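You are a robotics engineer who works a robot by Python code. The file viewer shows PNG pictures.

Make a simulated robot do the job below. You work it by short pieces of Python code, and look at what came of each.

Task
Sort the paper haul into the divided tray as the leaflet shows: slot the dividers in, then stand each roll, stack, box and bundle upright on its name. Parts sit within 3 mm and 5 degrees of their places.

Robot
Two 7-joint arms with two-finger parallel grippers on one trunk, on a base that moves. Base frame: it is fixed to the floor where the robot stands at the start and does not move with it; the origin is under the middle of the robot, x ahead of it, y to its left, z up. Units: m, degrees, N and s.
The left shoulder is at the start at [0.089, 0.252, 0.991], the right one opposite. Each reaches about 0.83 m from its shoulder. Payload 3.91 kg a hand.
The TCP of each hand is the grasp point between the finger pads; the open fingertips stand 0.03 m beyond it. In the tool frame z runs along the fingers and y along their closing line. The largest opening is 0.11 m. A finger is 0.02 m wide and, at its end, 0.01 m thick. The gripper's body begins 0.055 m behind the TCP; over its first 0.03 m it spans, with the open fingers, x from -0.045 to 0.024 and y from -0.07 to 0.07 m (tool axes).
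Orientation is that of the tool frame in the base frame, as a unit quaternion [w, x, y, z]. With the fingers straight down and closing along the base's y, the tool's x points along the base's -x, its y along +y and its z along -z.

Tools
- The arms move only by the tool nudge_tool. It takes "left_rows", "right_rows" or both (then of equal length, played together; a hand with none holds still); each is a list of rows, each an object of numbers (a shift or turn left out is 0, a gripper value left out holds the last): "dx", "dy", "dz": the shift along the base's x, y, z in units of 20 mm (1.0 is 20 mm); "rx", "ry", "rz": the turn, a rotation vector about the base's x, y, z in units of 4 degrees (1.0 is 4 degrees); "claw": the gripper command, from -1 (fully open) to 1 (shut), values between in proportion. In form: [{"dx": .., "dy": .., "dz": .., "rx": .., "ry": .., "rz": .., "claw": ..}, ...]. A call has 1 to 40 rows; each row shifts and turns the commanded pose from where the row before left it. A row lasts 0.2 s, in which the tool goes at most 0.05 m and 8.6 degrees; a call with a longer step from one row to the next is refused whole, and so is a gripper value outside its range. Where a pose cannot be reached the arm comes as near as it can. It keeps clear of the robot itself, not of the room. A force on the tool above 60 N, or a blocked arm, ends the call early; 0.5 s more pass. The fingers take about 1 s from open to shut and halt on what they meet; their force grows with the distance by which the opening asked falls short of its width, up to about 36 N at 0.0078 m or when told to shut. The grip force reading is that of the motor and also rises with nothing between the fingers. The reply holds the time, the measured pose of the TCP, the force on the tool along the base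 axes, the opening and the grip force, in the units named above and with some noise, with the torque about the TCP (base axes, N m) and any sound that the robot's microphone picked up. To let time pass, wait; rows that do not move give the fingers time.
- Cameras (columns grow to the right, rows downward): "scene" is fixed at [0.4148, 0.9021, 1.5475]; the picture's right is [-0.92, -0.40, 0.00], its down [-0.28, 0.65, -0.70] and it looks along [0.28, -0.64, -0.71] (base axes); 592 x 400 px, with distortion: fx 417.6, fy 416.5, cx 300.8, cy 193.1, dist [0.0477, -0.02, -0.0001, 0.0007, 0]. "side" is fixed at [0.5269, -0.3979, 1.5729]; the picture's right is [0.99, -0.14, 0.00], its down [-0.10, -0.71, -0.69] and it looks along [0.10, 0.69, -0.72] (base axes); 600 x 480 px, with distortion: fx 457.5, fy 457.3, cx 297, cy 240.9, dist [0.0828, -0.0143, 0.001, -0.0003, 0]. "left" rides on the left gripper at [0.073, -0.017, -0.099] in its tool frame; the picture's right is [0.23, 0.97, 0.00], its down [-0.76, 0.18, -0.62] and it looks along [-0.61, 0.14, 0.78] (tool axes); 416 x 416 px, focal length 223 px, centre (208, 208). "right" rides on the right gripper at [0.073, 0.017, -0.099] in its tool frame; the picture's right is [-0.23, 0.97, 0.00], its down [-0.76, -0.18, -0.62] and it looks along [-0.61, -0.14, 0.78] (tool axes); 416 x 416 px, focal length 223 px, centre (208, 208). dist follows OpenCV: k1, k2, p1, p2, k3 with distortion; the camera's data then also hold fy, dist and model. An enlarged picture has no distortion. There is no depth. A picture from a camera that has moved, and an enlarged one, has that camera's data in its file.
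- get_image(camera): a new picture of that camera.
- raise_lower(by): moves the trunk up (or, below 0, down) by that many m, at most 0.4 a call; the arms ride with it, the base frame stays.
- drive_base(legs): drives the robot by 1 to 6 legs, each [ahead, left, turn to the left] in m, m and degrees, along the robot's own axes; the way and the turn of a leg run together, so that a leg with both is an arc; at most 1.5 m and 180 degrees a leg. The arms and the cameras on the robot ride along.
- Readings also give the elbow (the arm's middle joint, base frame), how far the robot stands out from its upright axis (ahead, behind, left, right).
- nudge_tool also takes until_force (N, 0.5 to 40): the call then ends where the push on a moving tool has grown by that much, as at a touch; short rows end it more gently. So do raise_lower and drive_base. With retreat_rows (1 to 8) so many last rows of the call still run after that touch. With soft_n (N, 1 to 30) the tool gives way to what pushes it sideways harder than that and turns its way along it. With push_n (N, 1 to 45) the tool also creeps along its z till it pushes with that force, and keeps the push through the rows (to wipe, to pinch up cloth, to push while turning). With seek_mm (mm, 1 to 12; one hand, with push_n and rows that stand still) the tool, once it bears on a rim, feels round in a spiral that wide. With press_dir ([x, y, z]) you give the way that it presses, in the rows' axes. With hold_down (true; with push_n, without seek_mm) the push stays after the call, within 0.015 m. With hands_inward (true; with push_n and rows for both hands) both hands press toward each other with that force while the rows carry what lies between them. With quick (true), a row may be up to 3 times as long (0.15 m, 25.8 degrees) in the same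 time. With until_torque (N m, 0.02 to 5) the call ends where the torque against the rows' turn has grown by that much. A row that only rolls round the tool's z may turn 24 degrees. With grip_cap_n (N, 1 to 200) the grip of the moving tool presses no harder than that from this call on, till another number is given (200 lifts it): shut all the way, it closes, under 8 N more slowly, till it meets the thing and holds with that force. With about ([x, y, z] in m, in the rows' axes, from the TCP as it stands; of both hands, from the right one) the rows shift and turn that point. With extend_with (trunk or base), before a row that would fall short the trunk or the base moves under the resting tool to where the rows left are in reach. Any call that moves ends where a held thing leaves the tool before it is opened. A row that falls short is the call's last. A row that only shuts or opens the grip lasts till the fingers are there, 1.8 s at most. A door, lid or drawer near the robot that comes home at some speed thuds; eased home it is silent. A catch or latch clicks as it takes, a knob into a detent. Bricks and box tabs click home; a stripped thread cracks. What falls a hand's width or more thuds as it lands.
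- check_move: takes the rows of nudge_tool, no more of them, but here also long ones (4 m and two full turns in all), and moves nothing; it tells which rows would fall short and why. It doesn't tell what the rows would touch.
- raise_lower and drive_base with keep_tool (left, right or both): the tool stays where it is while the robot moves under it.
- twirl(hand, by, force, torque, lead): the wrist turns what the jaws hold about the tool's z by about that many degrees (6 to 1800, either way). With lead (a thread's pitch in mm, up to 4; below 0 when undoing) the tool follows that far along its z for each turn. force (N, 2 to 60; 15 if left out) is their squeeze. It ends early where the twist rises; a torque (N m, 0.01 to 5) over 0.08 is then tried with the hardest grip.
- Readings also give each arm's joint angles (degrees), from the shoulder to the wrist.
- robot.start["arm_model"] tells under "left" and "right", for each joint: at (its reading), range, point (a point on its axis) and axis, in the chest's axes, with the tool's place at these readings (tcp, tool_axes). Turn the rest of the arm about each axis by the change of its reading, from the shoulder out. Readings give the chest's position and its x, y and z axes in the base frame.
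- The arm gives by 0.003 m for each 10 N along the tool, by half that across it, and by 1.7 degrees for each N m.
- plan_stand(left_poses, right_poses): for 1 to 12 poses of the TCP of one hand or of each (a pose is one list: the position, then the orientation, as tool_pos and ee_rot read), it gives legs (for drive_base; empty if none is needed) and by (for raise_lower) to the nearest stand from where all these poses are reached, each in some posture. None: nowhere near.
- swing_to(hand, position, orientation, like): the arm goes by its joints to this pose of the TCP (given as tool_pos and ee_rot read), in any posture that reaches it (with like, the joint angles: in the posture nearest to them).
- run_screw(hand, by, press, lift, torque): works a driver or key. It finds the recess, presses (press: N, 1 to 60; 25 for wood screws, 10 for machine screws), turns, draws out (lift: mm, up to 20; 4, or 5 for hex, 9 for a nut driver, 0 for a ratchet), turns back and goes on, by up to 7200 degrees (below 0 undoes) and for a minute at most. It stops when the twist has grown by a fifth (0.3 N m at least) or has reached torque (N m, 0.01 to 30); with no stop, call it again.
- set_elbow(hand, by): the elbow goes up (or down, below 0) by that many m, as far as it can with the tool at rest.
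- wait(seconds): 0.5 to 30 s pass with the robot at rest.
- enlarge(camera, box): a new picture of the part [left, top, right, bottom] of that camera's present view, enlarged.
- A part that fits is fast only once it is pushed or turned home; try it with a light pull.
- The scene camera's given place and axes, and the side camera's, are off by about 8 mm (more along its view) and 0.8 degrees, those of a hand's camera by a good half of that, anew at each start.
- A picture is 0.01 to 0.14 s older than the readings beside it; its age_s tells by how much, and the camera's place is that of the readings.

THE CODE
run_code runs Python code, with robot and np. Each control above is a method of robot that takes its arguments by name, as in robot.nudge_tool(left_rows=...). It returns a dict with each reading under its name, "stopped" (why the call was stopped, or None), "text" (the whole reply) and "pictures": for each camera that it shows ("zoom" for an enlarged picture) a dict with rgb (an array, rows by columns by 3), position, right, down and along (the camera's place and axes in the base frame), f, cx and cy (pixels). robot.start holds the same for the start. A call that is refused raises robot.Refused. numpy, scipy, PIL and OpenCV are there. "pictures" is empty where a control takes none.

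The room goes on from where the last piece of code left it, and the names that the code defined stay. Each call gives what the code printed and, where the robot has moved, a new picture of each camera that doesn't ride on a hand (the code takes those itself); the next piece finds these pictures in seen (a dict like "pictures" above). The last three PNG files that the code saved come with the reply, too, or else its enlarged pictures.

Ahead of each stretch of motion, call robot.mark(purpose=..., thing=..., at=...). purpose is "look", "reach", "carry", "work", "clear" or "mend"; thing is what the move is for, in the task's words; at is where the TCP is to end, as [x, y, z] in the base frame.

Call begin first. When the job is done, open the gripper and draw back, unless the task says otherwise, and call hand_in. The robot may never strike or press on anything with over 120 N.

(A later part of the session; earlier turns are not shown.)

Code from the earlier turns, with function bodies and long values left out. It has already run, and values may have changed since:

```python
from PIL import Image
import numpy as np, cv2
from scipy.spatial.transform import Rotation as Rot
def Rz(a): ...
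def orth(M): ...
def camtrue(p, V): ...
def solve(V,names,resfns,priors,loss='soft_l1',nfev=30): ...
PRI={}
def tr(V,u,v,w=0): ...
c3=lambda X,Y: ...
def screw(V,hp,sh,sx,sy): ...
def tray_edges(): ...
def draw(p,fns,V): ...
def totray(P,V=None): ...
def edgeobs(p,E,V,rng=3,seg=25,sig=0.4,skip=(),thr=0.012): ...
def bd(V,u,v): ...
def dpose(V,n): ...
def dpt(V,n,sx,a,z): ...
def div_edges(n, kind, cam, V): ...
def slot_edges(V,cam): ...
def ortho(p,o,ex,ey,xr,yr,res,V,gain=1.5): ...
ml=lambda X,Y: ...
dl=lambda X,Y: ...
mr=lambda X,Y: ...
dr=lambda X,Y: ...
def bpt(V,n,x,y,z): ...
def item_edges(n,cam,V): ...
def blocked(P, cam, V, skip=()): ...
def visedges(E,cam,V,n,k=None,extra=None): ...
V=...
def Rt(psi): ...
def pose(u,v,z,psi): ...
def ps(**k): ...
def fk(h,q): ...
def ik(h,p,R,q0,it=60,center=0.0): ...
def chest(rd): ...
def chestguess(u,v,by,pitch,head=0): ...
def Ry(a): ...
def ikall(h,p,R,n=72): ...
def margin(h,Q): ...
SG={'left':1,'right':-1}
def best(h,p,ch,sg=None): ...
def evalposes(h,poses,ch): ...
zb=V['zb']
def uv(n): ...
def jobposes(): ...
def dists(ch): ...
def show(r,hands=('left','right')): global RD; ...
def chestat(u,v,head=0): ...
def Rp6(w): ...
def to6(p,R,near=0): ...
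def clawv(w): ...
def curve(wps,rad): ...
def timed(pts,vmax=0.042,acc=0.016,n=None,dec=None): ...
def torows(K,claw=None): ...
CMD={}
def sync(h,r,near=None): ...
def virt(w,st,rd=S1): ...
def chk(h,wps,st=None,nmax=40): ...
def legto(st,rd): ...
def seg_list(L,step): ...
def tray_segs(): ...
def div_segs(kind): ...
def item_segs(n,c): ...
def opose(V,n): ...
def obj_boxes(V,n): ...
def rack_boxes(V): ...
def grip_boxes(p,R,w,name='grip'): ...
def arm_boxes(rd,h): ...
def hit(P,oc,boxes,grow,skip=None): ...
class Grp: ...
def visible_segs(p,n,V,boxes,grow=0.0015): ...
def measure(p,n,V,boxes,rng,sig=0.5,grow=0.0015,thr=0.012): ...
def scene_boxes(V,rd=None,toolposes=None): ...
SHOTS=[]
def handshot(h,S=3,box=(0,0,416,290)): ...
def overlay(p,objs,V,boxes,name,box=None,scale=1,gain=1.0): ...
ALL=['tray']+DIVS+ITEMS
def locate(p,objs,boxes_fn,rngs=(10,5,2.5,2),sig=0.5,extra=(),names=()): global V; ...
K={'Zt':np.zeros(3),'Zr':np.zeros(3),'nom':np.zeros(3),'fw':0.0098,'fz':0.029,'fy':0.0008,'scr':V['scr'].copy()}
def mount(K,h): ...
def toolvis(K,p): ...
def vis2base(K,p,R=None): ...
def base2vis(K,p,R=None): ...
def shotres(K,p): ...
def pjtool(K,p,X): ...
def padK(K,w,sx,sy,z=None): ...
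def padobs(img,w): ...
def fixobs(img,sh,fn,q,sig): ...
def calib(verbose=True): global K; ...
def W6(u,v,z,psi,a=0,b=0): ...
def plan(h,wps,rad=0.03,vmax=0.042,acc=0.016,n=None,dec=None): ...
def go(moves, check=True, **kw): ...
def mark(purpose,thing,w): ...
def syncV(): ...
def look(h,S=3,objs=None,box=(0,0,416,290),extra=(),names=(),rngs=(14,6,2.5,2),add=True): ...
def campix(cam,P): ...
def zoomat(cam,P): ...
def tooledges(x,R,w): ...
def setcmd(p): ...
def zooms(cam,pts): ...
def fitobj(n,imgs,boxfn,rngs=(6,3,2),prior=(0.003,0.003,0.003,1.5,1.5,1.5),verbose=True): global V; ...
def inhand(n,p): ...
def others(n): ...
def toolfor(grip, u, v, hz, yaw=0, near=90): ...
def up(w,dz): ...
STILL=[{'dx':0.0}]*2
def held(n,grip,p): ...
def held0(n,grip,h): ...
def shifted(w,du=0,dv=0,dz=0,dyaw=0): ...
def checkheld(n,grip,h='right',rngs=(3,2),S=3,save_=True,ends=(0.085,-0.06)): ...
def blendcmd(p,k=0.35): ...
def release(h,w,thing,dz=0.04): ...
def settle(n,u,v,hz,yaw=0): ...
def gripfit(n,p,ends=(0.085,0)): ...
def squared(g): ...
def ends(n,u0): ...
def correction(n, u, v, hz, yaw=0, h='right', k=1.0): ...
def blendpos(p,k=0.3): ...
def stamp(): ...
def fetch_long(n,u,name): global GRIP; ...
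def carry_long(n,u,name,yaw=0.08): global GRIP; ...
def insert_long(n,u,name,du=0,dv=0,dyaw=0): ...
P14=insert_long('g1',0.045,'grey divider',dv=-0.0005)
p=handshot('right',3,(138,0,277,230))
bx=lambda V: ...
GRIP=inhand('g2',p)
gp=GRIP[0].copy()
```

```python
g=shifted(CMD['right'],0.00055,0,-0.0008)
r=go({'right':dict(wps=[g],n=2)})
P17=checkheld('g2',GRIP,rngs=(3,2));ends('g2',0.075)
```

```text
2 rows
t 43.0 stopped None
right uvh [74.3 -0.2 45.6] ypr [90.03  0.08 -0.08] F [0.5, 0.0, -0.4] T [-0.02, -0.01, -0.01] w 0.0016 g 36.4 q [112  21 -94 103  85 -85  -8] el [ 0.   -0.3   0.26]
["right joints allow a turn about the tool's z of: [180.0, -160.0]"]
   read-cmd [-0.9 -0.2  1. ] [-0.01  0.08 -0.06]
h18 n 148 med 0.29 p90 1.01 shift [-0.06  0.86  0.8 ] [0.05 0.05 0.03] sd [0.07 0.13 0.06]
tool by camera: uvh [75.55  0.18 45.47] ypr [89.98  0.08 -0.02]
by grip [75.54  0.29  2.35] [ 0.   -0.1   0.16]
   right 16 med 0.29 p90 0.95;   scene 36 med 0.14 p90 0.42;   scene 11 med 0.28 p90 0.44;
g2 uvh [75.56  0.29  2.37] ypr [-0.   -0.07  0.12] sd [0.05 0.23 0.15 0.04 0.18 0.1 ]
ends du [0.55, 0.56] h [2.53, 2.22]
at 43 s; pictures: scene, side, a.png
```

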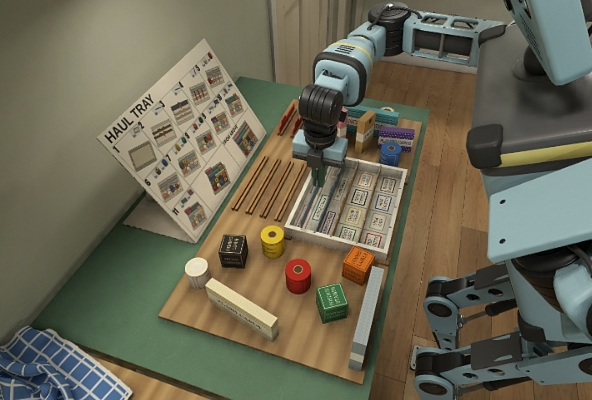

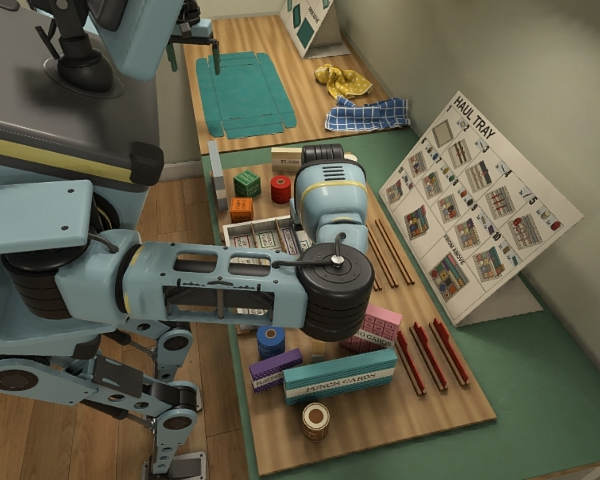

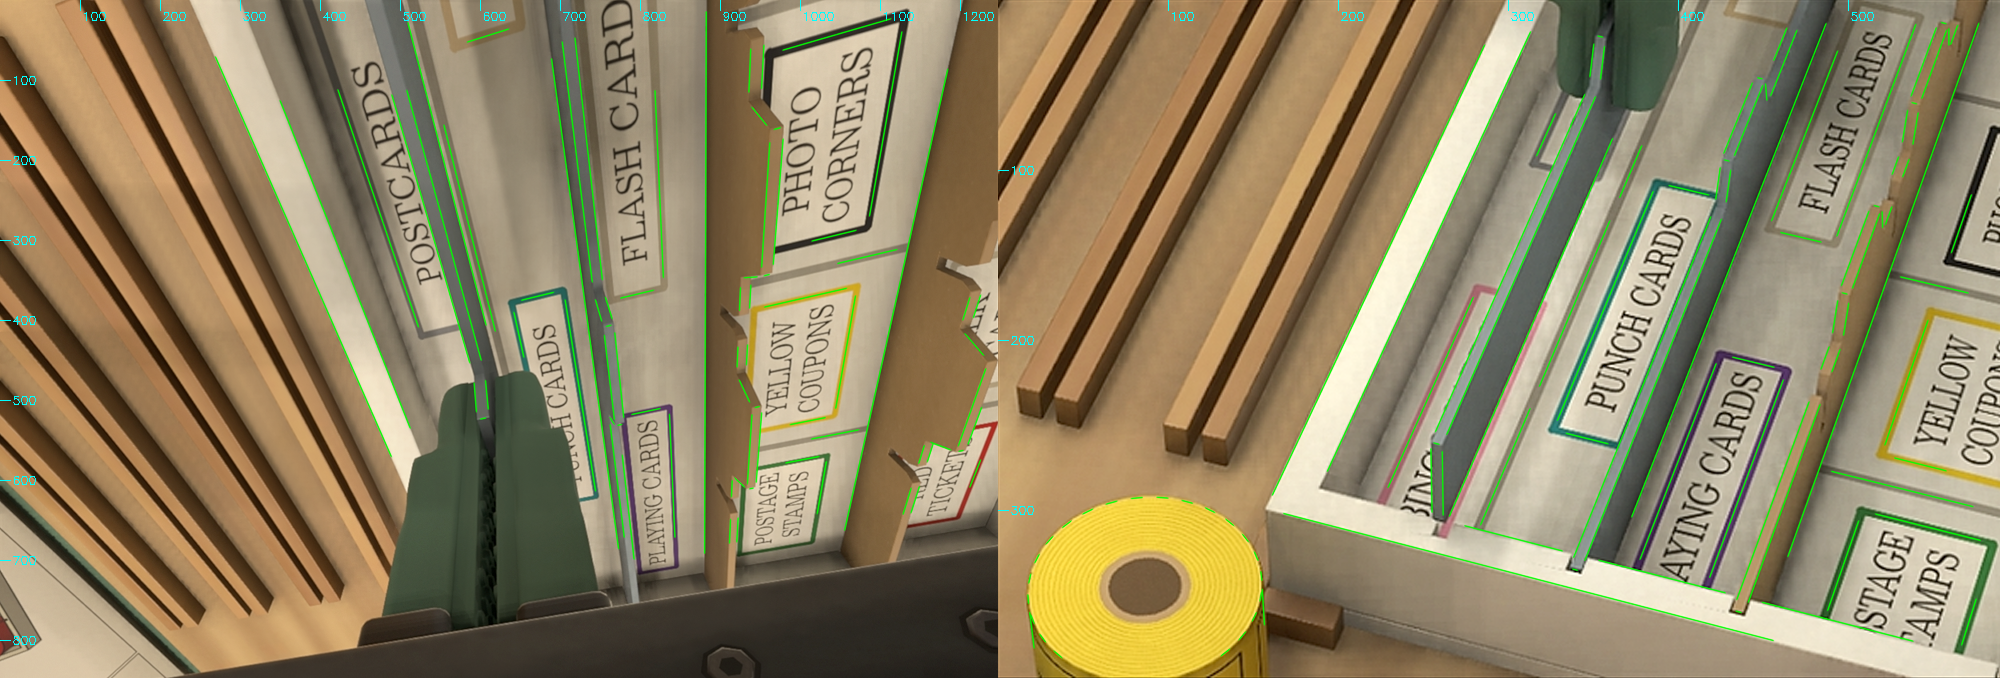

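```python
def fitobj(n,imgs,boxfn,rngs=(6,3,2),prior=(0.002,0.002,0.002,1.0,0.5,1.0),verbose=True):
    global V
    PRI[n]=(V[n].copy(),np.array(prior))
    for rng in rngs:
        B=boxfn(V);G=[g for p in imgs for g in[measure(p,n,V,B,rng*(1.0 if p['cam'] in('left','right') else 0.6)+0.6,sig=0.5*max(1,rng/3)*(1.6 if p['cam'] in('left','right') else 1))] if g]
        V,sd,c=solve(V,[n],G,PRI,nfev=15)
    if verbose:
        for g in G: r=g(V)*g.sig;print('  ',g.p['cam'],len(r),'med',np.round(np.median(np.abs(r)),2),'p90',np.round(np.percentile(np.abs(r),90),2),end=';')
        print();print(n,'uvh',np.round(totray(V[n][:3])*1000,2),'ypr',np.round(V[n][3:]-[V['Tyaw'],0,0],2),'sd',np.round(sd[n]*[1000,1000,1000,1,1,1],2))
    return G
V['g2'][2]-=0.0006
P18=insert_long('g2',0.075,'grey divider',du=-0.00045)
```

```text
10 rows
t 45.2 stopped None
right uvh [74.7  1.2 14.8] ypr [90.03 -0.08 -0.08] F [0.8, -0.5, 1.1] T [-0.06, 0.01, -0.01] w 0.0016 g 36.4 q [110  21 -96 102  82 -83  -8] el [ 0.   -0.29  0.25]
["right joints allow a turn about the tool's z of: [180.0, -160.0]"]
   read-cmd [-0.1  1.3  0. ] [-0.01 -0.08 -0.05]
h19 n 105 med 0.27 p90 0.95 shift [0.64 0.55 1.03] [-0.01  0.    0.  ] sd [0.06 0.1  0.04]
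tool by camera: uvh [74.57  0.55 15.12] ypr [90.02  0.07  0.05]
by grip [ 74.57   0.62 -28.  ] [ 0.03 -0.17  0.14]
   right 16 med 0.18 p90 1.26;   scene 28 med 0.15 p90 0.35;   scene 11 med 0.22 p90 0.35;
g2 uvh [ 74.66   1.11 -27.82] ypr [ 0.18  0.57 -0.15] sd [0.08 0.36 0.16 0.09 0.4  0.11]
ends du [0.05, -0.74] h [-29.08, -26.55]
at 45 s; pictures: scene, side, a.png
```

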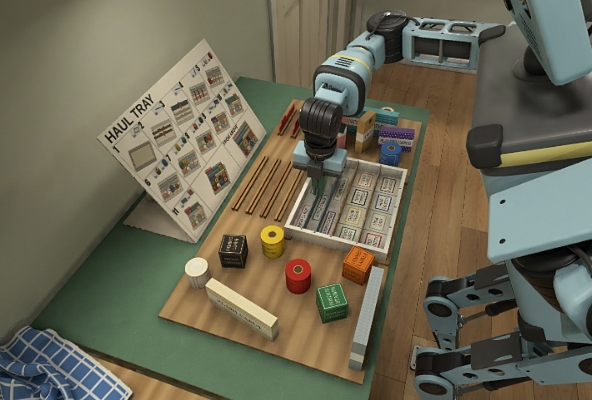

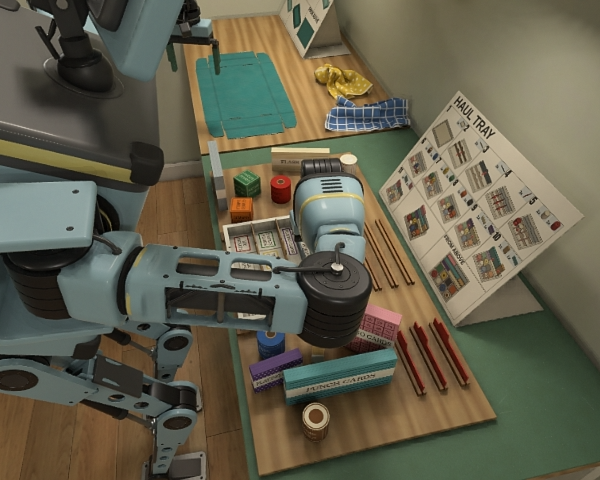

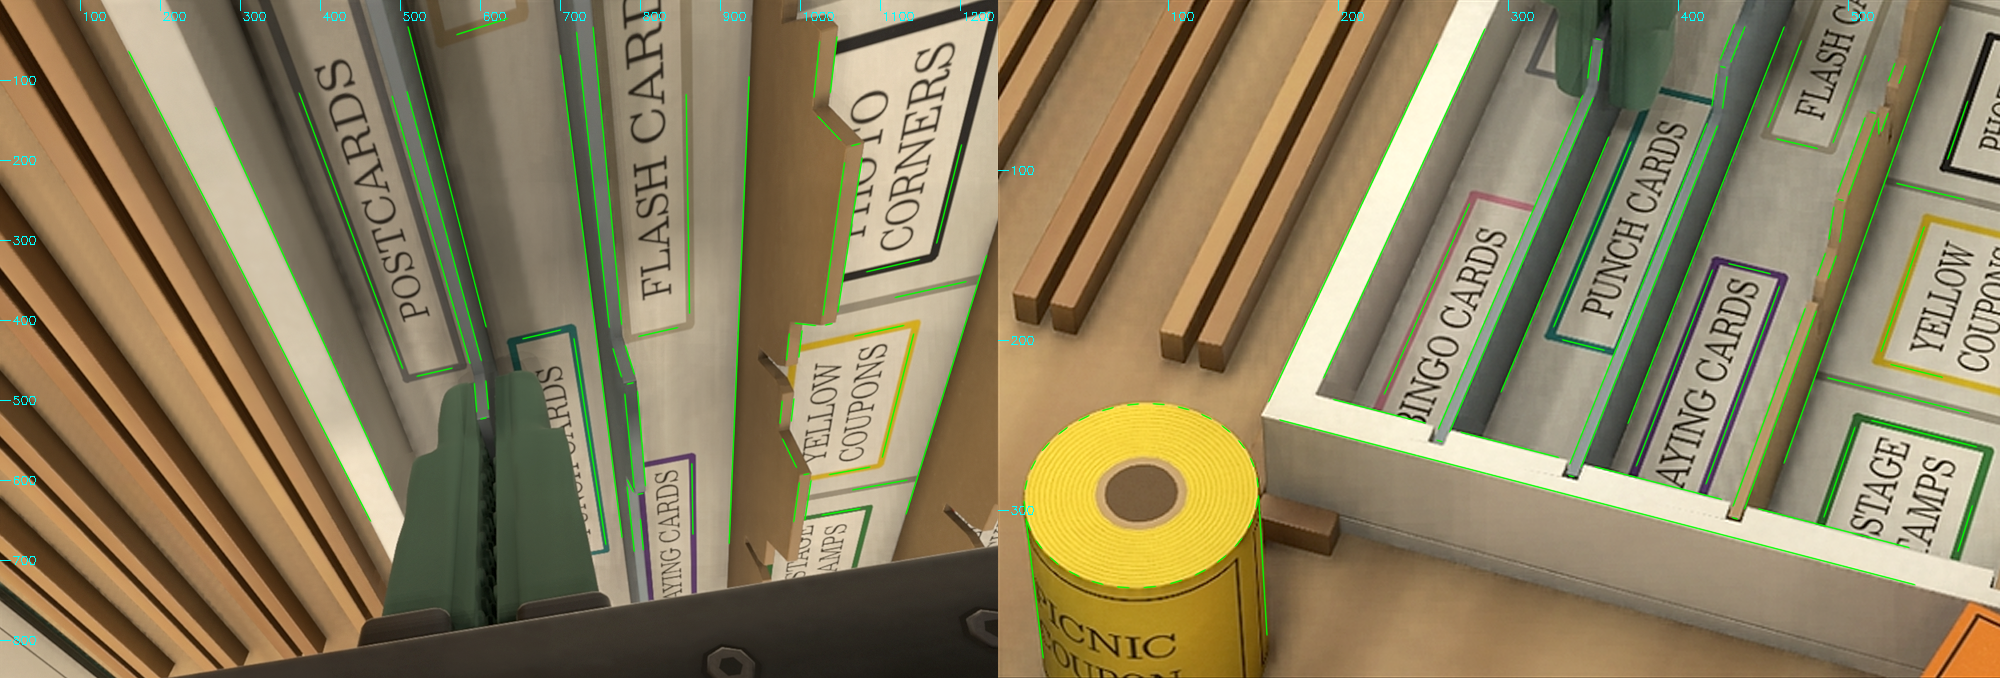

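```python
calib(False);syncV();blendpos(P18,0.3);settle('g2',0.0748,0.0003,-0.028)
def sat(b1,C,R,H):
    _,c,R1,h1=b1;d=C-c;A=[np.broadcast_to(R1[:,i],d.shape) for i in range(3)]+[R[:,:,j] for j in range(3)]
    A+=[np.cross(A[i],A[3+j]) for i in range(3) for j in range(3)];A=np.stack(A,1);n=np.linalg.norm(A,axis=2,keepdims=True);ok=n[...,0]>1e-3;A=A/np.maximum(n,1e-9)
    s=np.abs((A*d[:,None]).sum(2))-np.abs(A@R1)@h1-(np.abs(np.einsum('nai,nij->naj',A,R))*H[:,None]).sum(2)
    return np.where(ok,s,-9).max(1)
def hand_boxes(h,x,R,w):
    B=[('body',(-0.0105,0,-0.070),(0.0345,max(0.057,w/2+0.018),0.015)),('upper',(-0.006,0,-0.14),(0.041,0.057,0.055)),('cam',(0.068,-SG[h]*0.017,-0.105),(0.028,0.024,0.026))]
    for s in(1,-1): B+=[('tip',(0,s*(w/2+0.0053),0.015),(0.0102,0.0053,0.015)),('finger',(0,s*(w/2+0.008),-0.022),(0.0105,0.008,0.022)),('holder',(0,s*(w/2+0.009),-0.05),(0.0125,0.0095,0.008))]
    return [(n,x+R@np.array(c),R,np.array(hh)) for n,c,hh in B]
def world_boxes(skip=()):
    B=[b for b in scene_boxes(V) if b[0] not in skip]
    a=np.arctan2(0.149,0.26);Rl=Rz(V['Tyaw'])@Ry(np.degrees(a));B.append(('leaflet',tr(V,0.37,0,0.09),Rl,np.array([0.003,0.21,0.15])))
    return B
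def clearance(h,Kk,w,heldn=None,grip=None,skip=(),sub=4,top=4,quiet=False):
    WB=world_boxes(tuple(skip)+((heldn,) if heldn else ()));C=np.array([b[1] for b in WB]);R_=np.array([b[2] for b in WB]);H=np.array([b[3] for b in WB])
    t=np.linspace(0,len(Kk)-1,(len(Kk)-1)*sub+1);KK=np.stack([np.interp(t,np.arange(len(Kk)),Kk[:,j]) for j in range(6)],1);res={};prof=[]
    for ti,k in zip(t,KK):
        x,R=base2vis(K,k[:3],Rp6(k));ww=w(ti/t[-1]) if callable(w) else w;MB=hand_boxes(h,x,R,ww)
        if heldn:
            W=dict(V);W[heldn]=np.r_[x+R@grip[0],Rot.from_matrix(R@grip[1]).as_euler('ZXY',degrees=True)];MB+=obj_boxes(W,heldn)
        m=9
        for b in MB:
            s=sat(b,C,R_,H);m=min(m,s.min())
            for i in np.nonzero(s<0.04)[0]:
                key=(b[0],WB[i][0])
                if key not in res or s[i]<res[key][0]: res[key]=(s[i],ti)
        prof.append(m)
    out=sorted(res.items(),key=lambda kv:kv[1][0])[:top]
    if not quiet:
        print(len(Kk)-1,'rows; nearest:',[(k,round(v[0]*1000,1),'row',round(v[1],1)) for k,v in out]);print('  min per row',[int(round(min(prof[i*sub:(i+1)*sub+1])*1000)) for i in range(len(Kk)-1)])
    return np.array(prof)
g=W6(0.252,-0.236,zb+0.043,-90);a=CMD['right'].copy();a[2]=g[2]+0.085
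b=up(g,0.075);wps=[a,b,g];rad=((0.04,0.04),(0.04,0.03))
a2=a.copy()
clearance('right',plan('right',wps,rad,dec=0.006),0.016);
a=up(CMD['right'],0.045);m=W6(0.2,-0.07,zb+0.14,30)
wps=[a,m,b,g];rad=((0.008,0.03),0.06,(0.04,0.03))
clearance('right',plan('right',wps,rad,dec=0.006),0.016);
```

```text
cost 68.1
cam-cmd [-0.54  0.42 -0.   -0.06  0.05  0.06]
30 rows; nearest: [(('finger', 'g1'), np.float64(4.6), 'row', np.float64(0.0)), (('tip', 'rack'), np.float64(4.7), 'row', np.float64(30.0)), (('tip', 'r3'), np.float64(6.5), 'row', np.float64(27.0)), (('finger', 'r3'), np.float64(6.5), 'row', np.float64(29.2))]
  min per row [5, 7, 11, 40, 48, 50, 50, 49, 49, 53, 60, 60, 53, 53, 52, 52, 51, 51, 51, 50, 50, 49, 49, 46, 40, 27, 7, 7, 7, 5]
30 rows; nearest: [(('finger', 'g1'), np.float64(4.6), 'row', np.float64(0.0)), (('tip', 'rack'), np.float64(4.7), 'row', np.float64(30.0)), (('tip', 'r3'), np.float64(6.5), 'row', np.float64(27.0)), (('finger', 'r3'), np.float64(6.5), 'row', np.float64(29.2))]
  min per row [5, 7, 10, 23, 29, 35, 44, 59, 63, 67, 69, 70, 75, 76, 73, 64, 60, 58, 57, 56, 54, 53, 51, 46, 40, 26, 7, 7, 7, 5]
at 45 s; pictures: none, as the robot has not moved
```

```python
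release('right',0.016,'grey divider')
g=W6(0.252,-0.236,zb+0.043,-90);a=CMD['right'].copy();a[2]=g[2]+0.085;mark('reach','red divider',g)
r=go({'right':dict(wps=[a,up(g,0.075),g],rad=((0.04,0.04),(0.04,0.03)),vmax=0.044,dec=0.006,post=STILL[:1]+[{'claw':1.0}])})
def gripfit_rel(n,h='right',box=(100,0,310,260),prior=(0.002,0.002,0.001,0.15,0.15,0.15),rngs=(14,7,3,2)):
    p=handshot(h,3,box);p['true']=camtrue(p,V)
    bx=lambda V:scene_boxes(V,p['rd'],{h:toolvis(K,p)})
    fitobj(n,[p],bx,rngs=rngs,prior=prior);g=inhand(n,p);print('grip',np.round(g[0]*1000,2),np.round(g[1],4).tolist())
    overlay(p,[n],V,bx(V),'a.png',scale=1,gain=1.3);return g
GRIP=gripfit_rel('r3')
```

```text
t 46.0 stopped None
right uvh [74.6  1.2 14.7] ypr [90.03 -0.08 -0.08] F [0.5, -0.2, -0.5] T [-0.01, 0.0, -0.02] w 0.0157 g 0.1 q [110  21 -96 102  82 -83  -8] el [ 0.   -0.29  0.25]
["right joints allow a turn about the tool's z of: [180.0, -160.0]"]
31 rows
t 52.8 stopped None
right uvh [ 252.2 -236.3    7.1] ypr [-89.65  -0.18  -0.32] F [-0.3, -0.6, -0.5] T [0.02, 0.01, -0.07] w 0.002 g 36.6 q [109  33 -93  63  87 -81 120] el [-0.02 -0.36  0.25]
["right joints allow a turn about the tool's z of: [50.0, -290.0]"]
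   read-cmd [ 0.7  0.1 -1.4] [ 0.39 -0.18 -0.32]
   right 7 med 0.16 p90 0.4;
r3 uvh [ 253.06 -265.22  -33.35] ypr [ 0.04 -0.   -0.24] sd [0.18 0.27 0.59 0.15 0.15 0.15]
grip [-28.39  -0.11  41.18] [[-0.0059, 1.0, -0.0042], [1.0, 0.0058, -0.0081], [-0.0081, -0.0043, -1.0]]
at 53 s; pictures: scene, side, a.png
```

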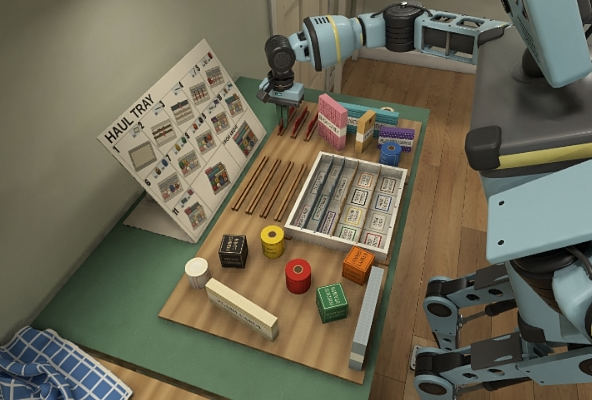

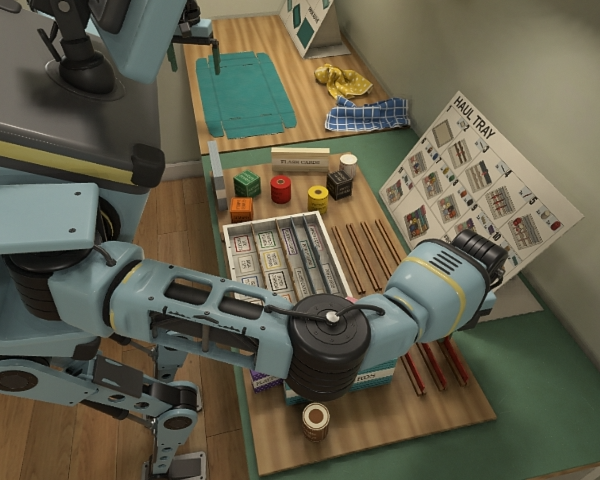

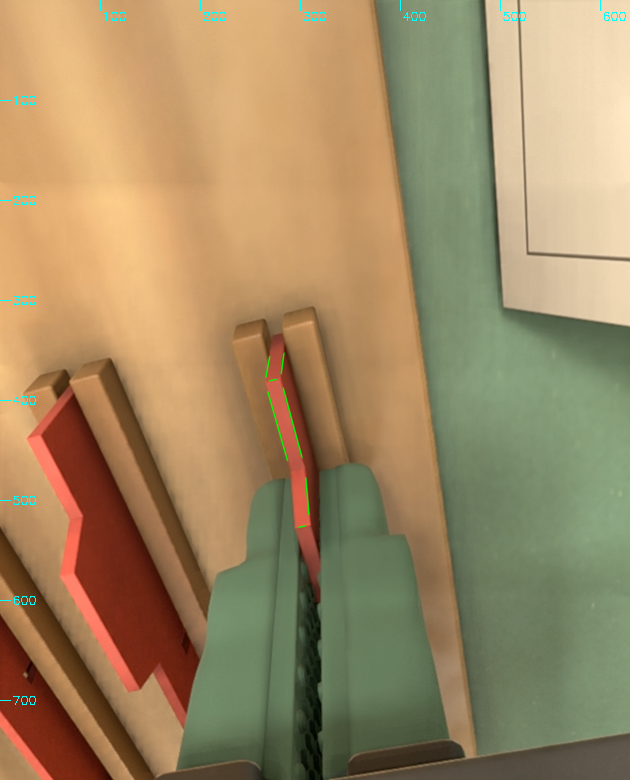

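```python
def squared(g):
    R=g[1].copy();x=np.array([0,np.sign(R[1,0]),0.]);y=R[:,1]-x*(R[:,1]@x);y/=np.linalg.norm(y)
    return np.array([g[0][0],-0.00005,g[0][2]]),np.stack([x,y,np.cross(x,y)],1)
GRIP=squared(GRIP);GRIP=(GRIP[0],orth(GRIP[1]+np.array([[0,1,0],[1,0,0],[0,0,-1.]])))
g=toolfor(GRIP,-0.0455,0.0625,0.003,90,near=0);print(totray(g[:3]),g[3:])
a=CMD['right'].copy();a[2]=g[2]+0.035
m=W6(0.20,-0.085,a[2]+0.005,-62)
wps=[a,m,up(g,0.033),g];rad=((0.03,0.04),0.08,(0.04,0.02))
pr=clearance('right',plan('right',wps,rad,vmax=0.038,dec=0.006),0.002,'r3',GRIP,top=6)
```

```text
[-0.0743  0.0625  0.0438] [ 4.8726  0.0072 -0.1283]
19 rows; nearest: [(('r3', 'rack'), np.float64(0.3), 'row', np.float64(0.0)), (('r3', 'b2'), np.float64(3.0), 'row', np.float64(19.0)), (('r3', 'b1'), np.float64(3.0), 'row', np.float64(19.0)), (('r3', 'tray'), np.float64(3.0), 'row', np.float64(19.0)), (('tip', 'rack'), np.float64(4.7), 'row', np.float64(0.0)), (('tip', 'b1'), np.float64(14.2), 'row', np.float64(17.5))]
  min per row [0, 4, 25, 31, 34, 35, 35, 42, 29, 28, 27, 27, 26, 25, 24, 19, 12, 7, 3]
at 53 s; pictures: none, as the robot has not moved
```

```python
mark('carry','red divider',up(g,-0.031))
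r=go({'right':dict(wps=wps,rad=rad,vmax=0.038,dec=0.006,post=STILL)})
def redends(n,v0):
    o,R=dpose(V,n);Q=[totray(o+R@[0,e,0]) for e in(0.060,0.0025,-0.0545)]
    print('dv slot/notch1/notch2',[round(float(q[1]-v0)*1000,2) for q in Q],'u notch',[round(float(q[0])*1000,2) for q in Q[1:]],'h',[round(float(q[2])*1000,2) for q in Q])
P19=checkheld('r3',GRIP,rngs=(5,3,2),ends=(0.0,));redends('r3',0.0625)
Zb=zooms('scene',[tr(V,-0.02,0.07,-0.01),tr(V,-0.02,-0.07,-0.01)])
for n in('b1','b2'): fitobj(n,[P19]+Zb,P19['bx'],rngs=(3,2),prior=(0.0005,0.0005,0.0001,0.2,0.03,1.5))
```

```text
21 rows
t 57.1 stopped None
right uvh [-74.3  61.4  43.1] ypr [ 0.01 -0.12 -0.11] F [0.6, 0.9, -0.3] T [-0.03, 0.0, -0.02] w 0.0019 g 36.7 q [112  10 -96 122  82 -87 112] el [ 0.01 -0.23  0.25]
["right joints allow a turn about the tool's z of: [60.0, -280.0]"]
   read-cmd [ 0.1 -1.1 -0.7] [ 0.06 -0.13  0.02]
h21 n 161 med 0.27 p90 0.84 shift [ 0.21 -0.54 -0.06] [ 0.04 -0.02  0.06] sd [0.07 0.07 0.07]
tool by camera: uvh [-72.96  60.2   43.74] ypr [ 0.07 -0.07 -0.2 ]
by grip [-44.43  60.14   2.66] [90.07 -0.08  0.07]
   right 11 med 0.18 p90 0.56;   scene 29 med 0.13 p90 0.72;
r3 uvh [-44.48  59.66   1.75] ypr [89.71  0.51  0.15] sd [0.07 0.2  0.23 0.17 0.17 0.18]
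dv slot/notch1/notch2 [-2.53, -2.82, -3.12] u notch [-46.98, 10.02] h [2.29, 1.78, 1.27]
   right 45 med 0.23 p90 0.75;   scene 15 med 0.12 p90 0.97;
b1 uvh [-47.92   0.58 -28.08] ypr [ 0.04 -0.01 -0.44] sd [0.07 0.09 0.08 0.03 0.03 0.14]
   right 21 med 0.37 p90 0.65;   scene 24 med 0.06 p90 0.36;   scene 36 med 0.07 p90 0.35;
b2 uvh [  8.8    0.07 -27.89] ypr [-0.17 -0.03  0.12] sd [0.06 0.13 0.07 0.02 0.03 0.1 ]
at 57 s; pictures: scene, side, a.png
```

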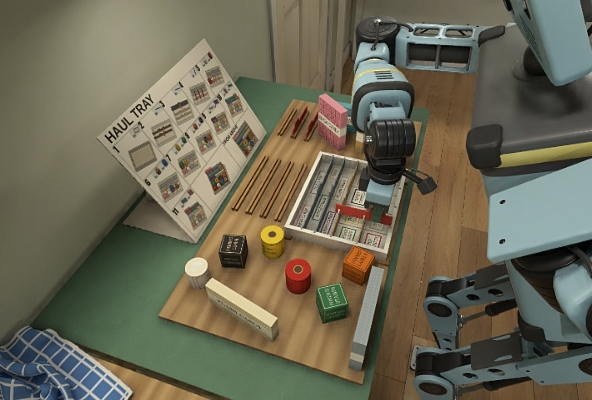

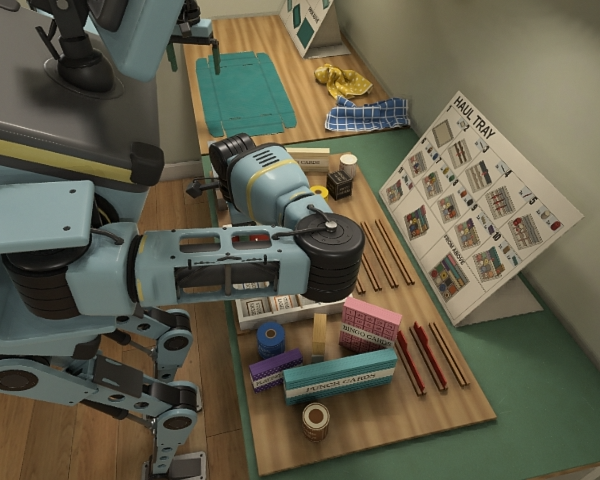

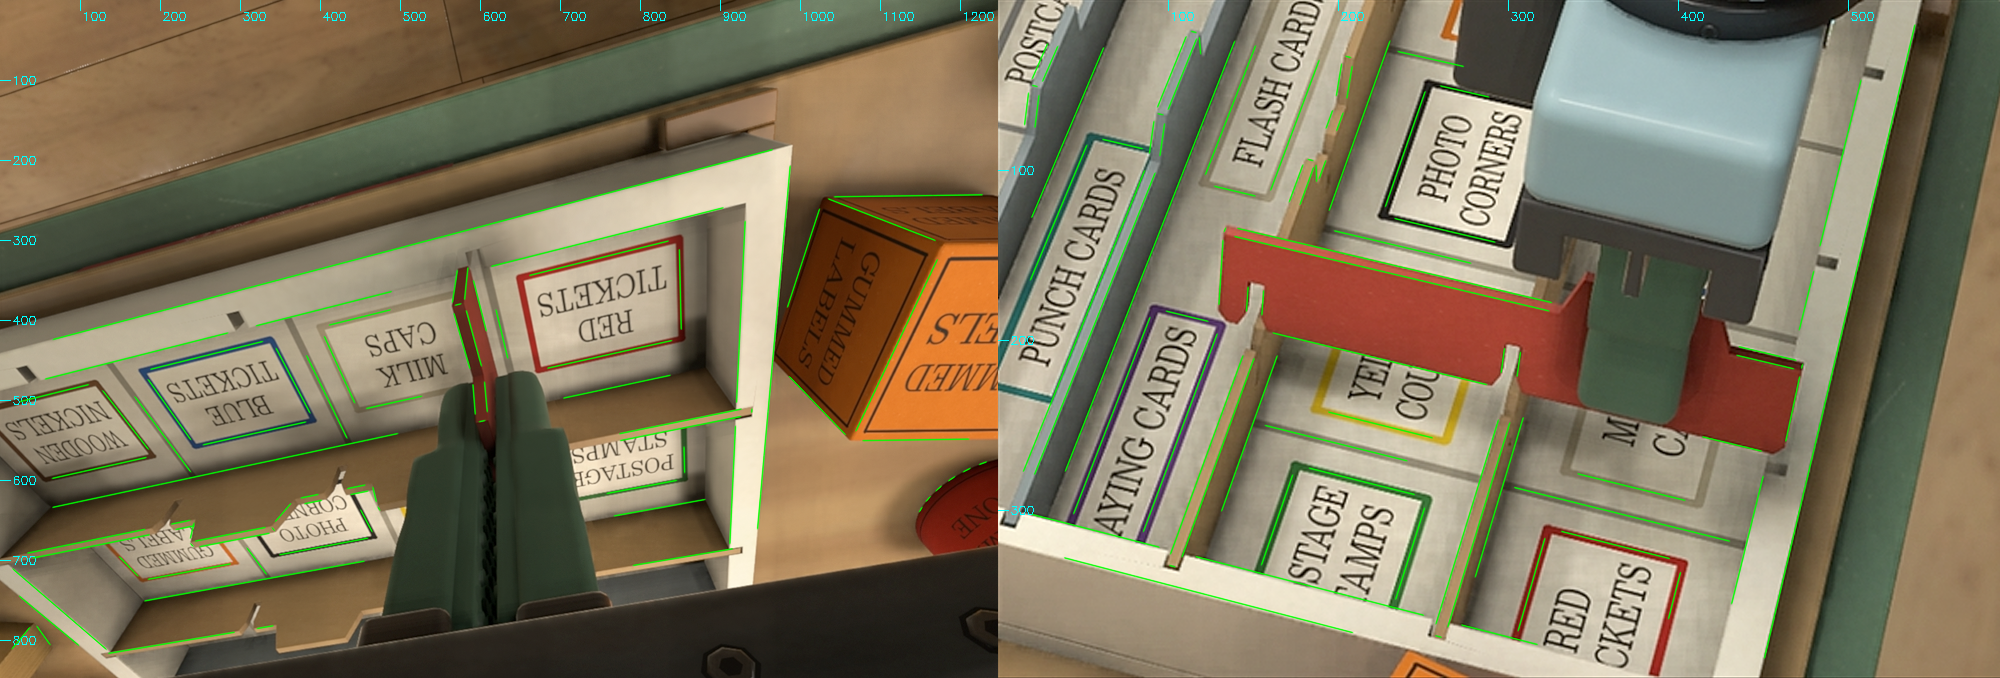

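```python
def checkred(n,v0,show_=True):
    held0(n,GRIP,'right')
    p=look('right',objs=others(n));held(n,GRIP,p);print('by grip',np.round(totray(V[n][:3])*1000,2),np.round(V[n][3:]-[V['Tyaw'],0,0],2))
    o,R=dpose(V,n);Z=zooms('scene',[o+R@[0,0,0.014]])
    fitobj(n,[p]+Z,p['bx'],rngs=(4,2.5,2),prior=(0.001,0.001,0.001,0.08,0.5,0.1));redends(n,v0)
    B=p['bx'](V);a=overlay(p,ALL,V,B,None,box=[300,150,900,650],scale=1.356);b=overlay(Z[0],ALL,V,B,None,scale=1.7,gain=1.2)
    Image.fromarray(np.hstack([a[:677],b[:677]])).save('a.png');return p
g=shifted(CMD['right'],-0.001,0.00245,0)
r=go({'right':dict(wps=[g],n=2,post=STILL[:1])})
P20=checkred('r3',0.0625)
```

```text
3 rows
t 57.8 stopped None
right uvh [-73.9  64.1  43.4] ypr [ 0.01 -0.12 -0.11] F [-0.2, 0.2, -0.6] T [0.01, 0.01, 0.03] w 0.0019 g 35.4 q [112   9 -96 122  82 -87 112] el [ 0.01 -0.23  0.26]
["right joints allow a turn about the tool's z of: [60.0, -280.0]"]
   read-cmd [ 1.5 -0.7 -0.4] [ 0.06 -0.13  0.02]
h22 n 158 med 0.25 p90 0.72 shift [ 1.43 -0.15  1.51] [ 0.05 -0.02  0.02] sd [0.07 0.07 0.07]
tool by camera: uvh [-73.95  63.59  43.81] ypr [ 0.06 -0.06 -0.2 ]
by grip [-45.42  63.53   2.73] [90.06 -0.08  0.06]
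   right 11 med 0.29 p90 0.37;   scene 28 med 0.1 p90 0.47;
r3 uvh [-45.48  63.41   2.47] ypr [90.    0.22  0.07] sd [0.07 0.1  0.13 0.07 0.11 0.09]
dv slot/notch1/notch2 [0.91, 0.91, 0.91] u notch [-47.98, 9.02] h [2.7, 2.48, 2.26]
at 58 s; pictures: scene, side, a.png
```

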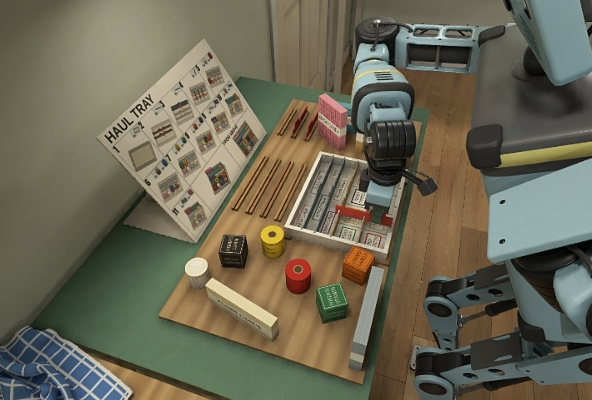

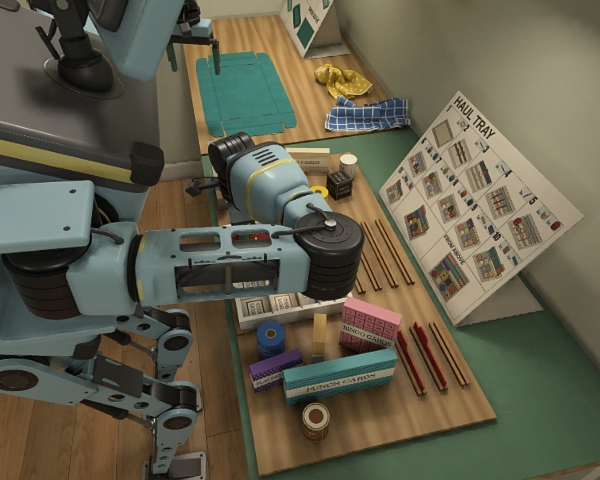

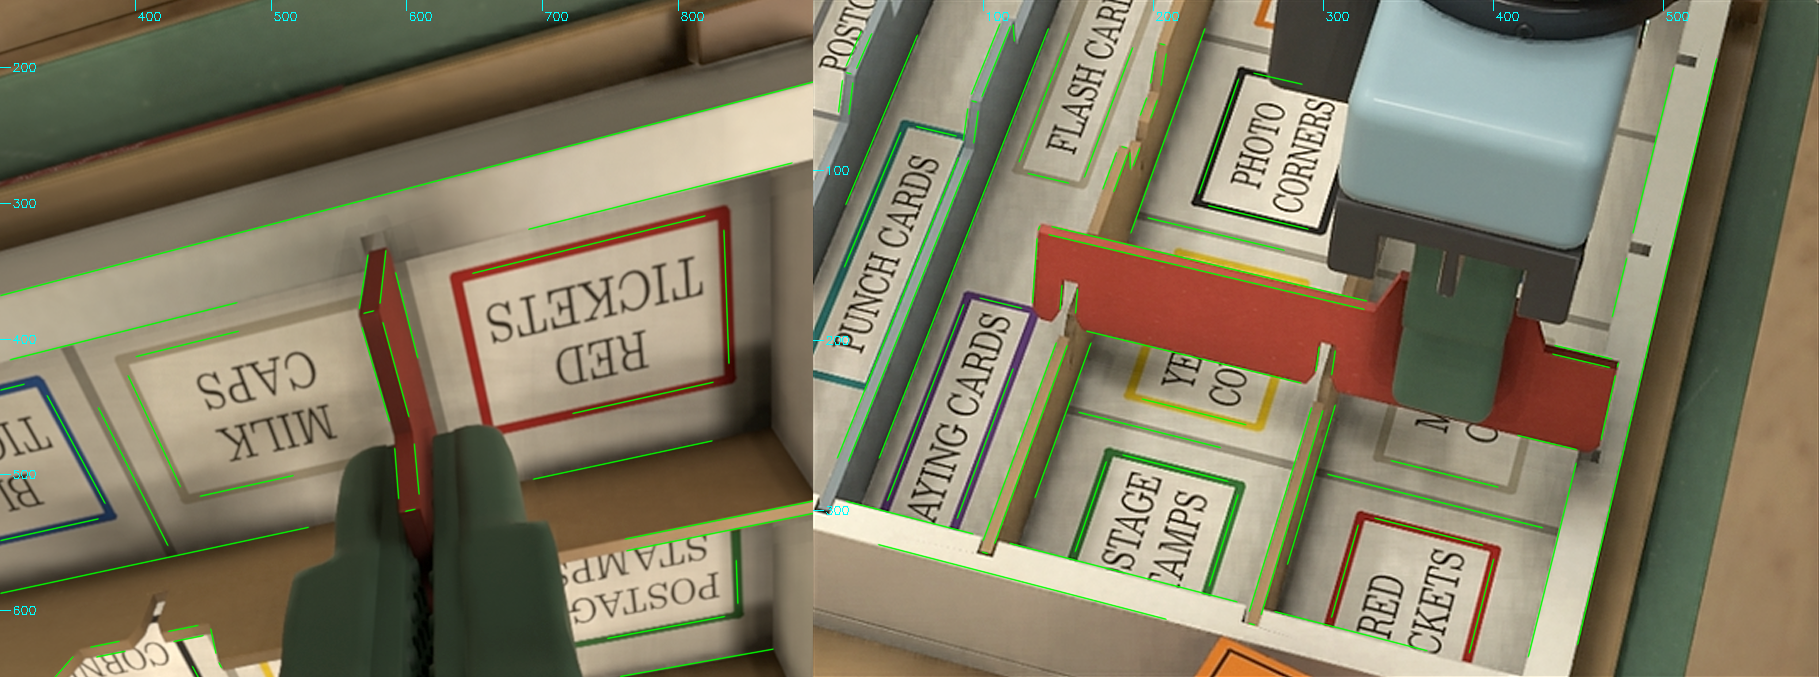

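```python
g=shifted(CMD['right'],0,-0.0007,-0.0012)
r=go({'right':dict(wps=[g],n=3)})
P21=checkred('r3',0.0625)
```

```text
3 rows
t 58.8 stopped None
right uvh [-73.5  64.6  42.1] ypr [ 0.01 -0.12 -0.11] F [0.3, 0.1, 0.4] T [-0.02, -0.02, 0.02] w 0.0019 g 35.6 q [112   9 -97 122  82 -86 113] el [ 0.01 -0.23  0.25]
["right joints allow a turn about the tool's z of: [60.0, -280.0]"]
   read-cmd [ 1.7  0.5 -0.5] [ 0.06 -0.13  0.02]
h23 n 151 med 0.23 p90 0.87 shift [-0.23 -1.01  0.1 ] [-0.    0.04  0.03] sd [0.07 0.07 0.07]
tool by camera: uvh [-74.17  63.67  42.33] ypr [ 0.07  0.   -0.17]
by grip [-45.66  63.66   1.24] [90.07 -0.04 -0.  ]
   right 11 med 0.27 p90 0.62;   scene 29 med 0.12 p90 0.5;
r3 uvh [-45.71  63.53   0.83] ypr [90.01  0.27  0.  ] sd [0.07 0.1  0.13 0.07 0.11 0.09]
dv slot/notch1/notch2 [1.02, 1.03, 1.04] u notch [-48.21, 8.79] h [1.11, 0.84, 0.57]
at 59 s; pictures: scene, side, a.png
```

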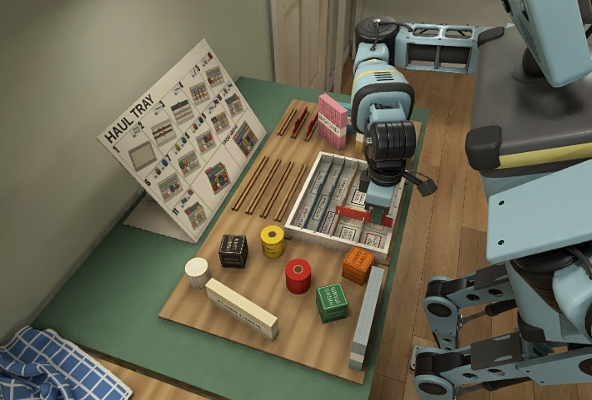

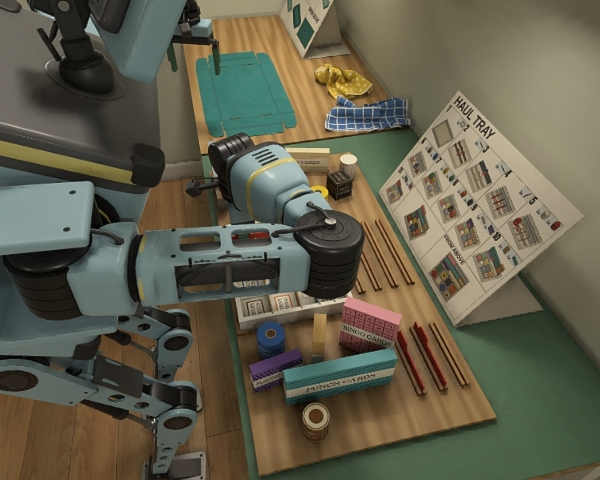

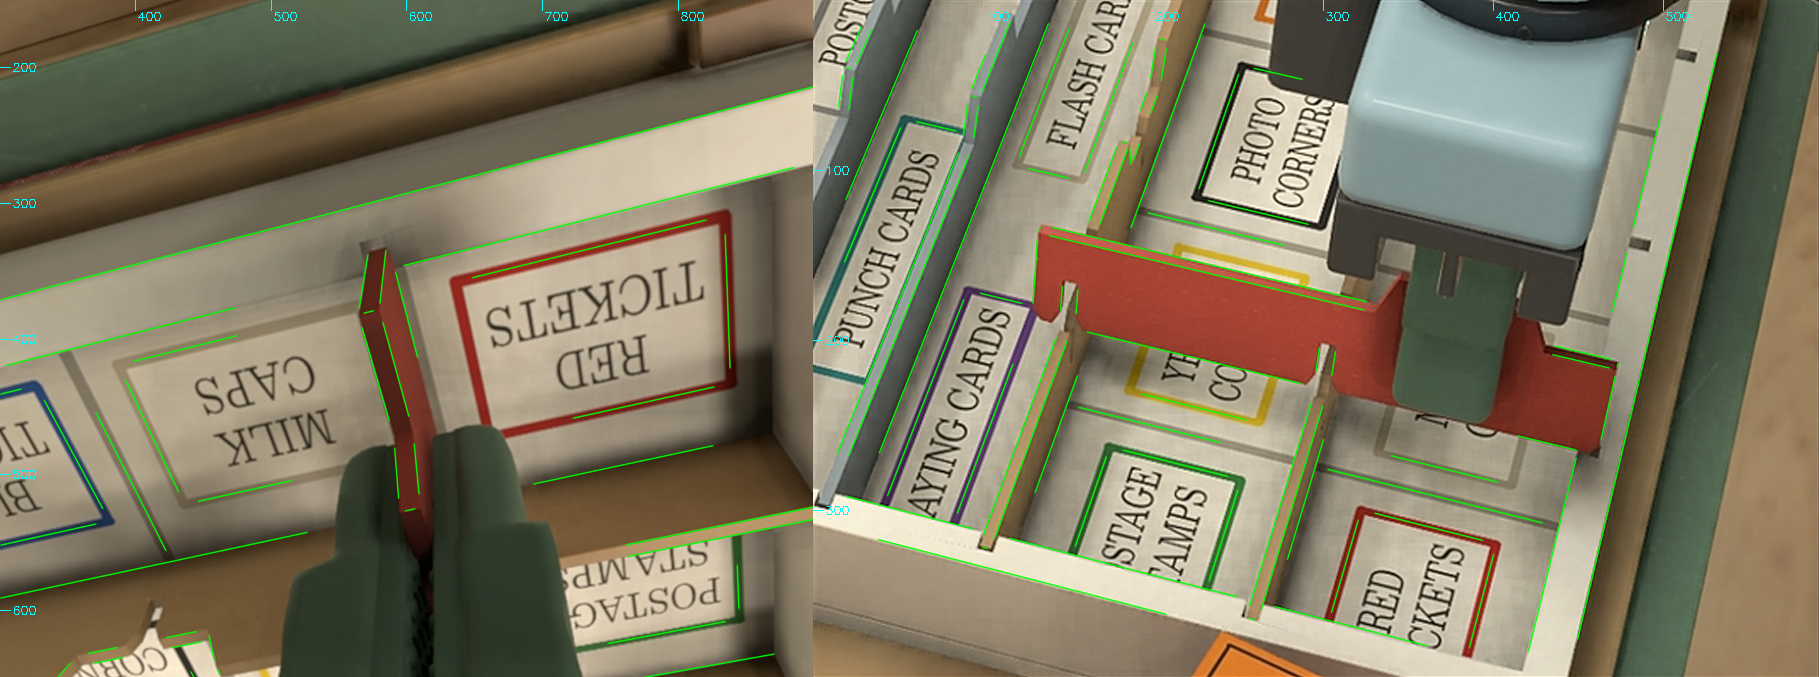

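```python
g=shifted(CMD['right'],0.0001,-0.0007,0)
r=go({'right':dict(wps=[g],n=2)})
P22=checkred('r3',0.0625)
```

```text
2 rows
t 59.2 stopped None
right uvh [-74.4  63.2  41.8] ypr [ 0.01 -0.12 -0.11] F [-0.6, -0.8, -0.2] T [0.04, 0.03, -0.02] w 0.0019 g 35.9 q [112  10 -97 122  82 -86 113] el [ 0.02 -0.23  0.26]
["right joints allow a turn about the tool's z of: [60.0, -280.0]"]
   read-cmd [ 0.9 -0.2 -0.8] [ 0.06 -0.13  0.02]
h24 n 150 med 0.24 p90 0.94 shift [ 1.05 -0.86  0.55] [-0.01  0.09  0.04] sd [0.07 0.08 0.07]
tool by camera: uvh [-73.95  62.68  42.41] ypr [ 0.09 -0.02 -0.17]
by grip [-45.44  62.66   1.31] [90.09 -0.05  0.02]
   right 11 med 0.31 p90 0.49;   scene 28 med 0.16 p90 0.45;
r3 uvh [-45.48  62.53   1.03] ypr [90.02  0.23  0.05] sd [0.07 0.1  0.13 0.07 0.11 0.09]
dv slot/notch1/notch2 [0.01, 0.03, 0.05] u notch [-47.98, 9.02] h [1.27, 1.04, 0.82]
at 59 s; pictures: scene, side, a.png
```

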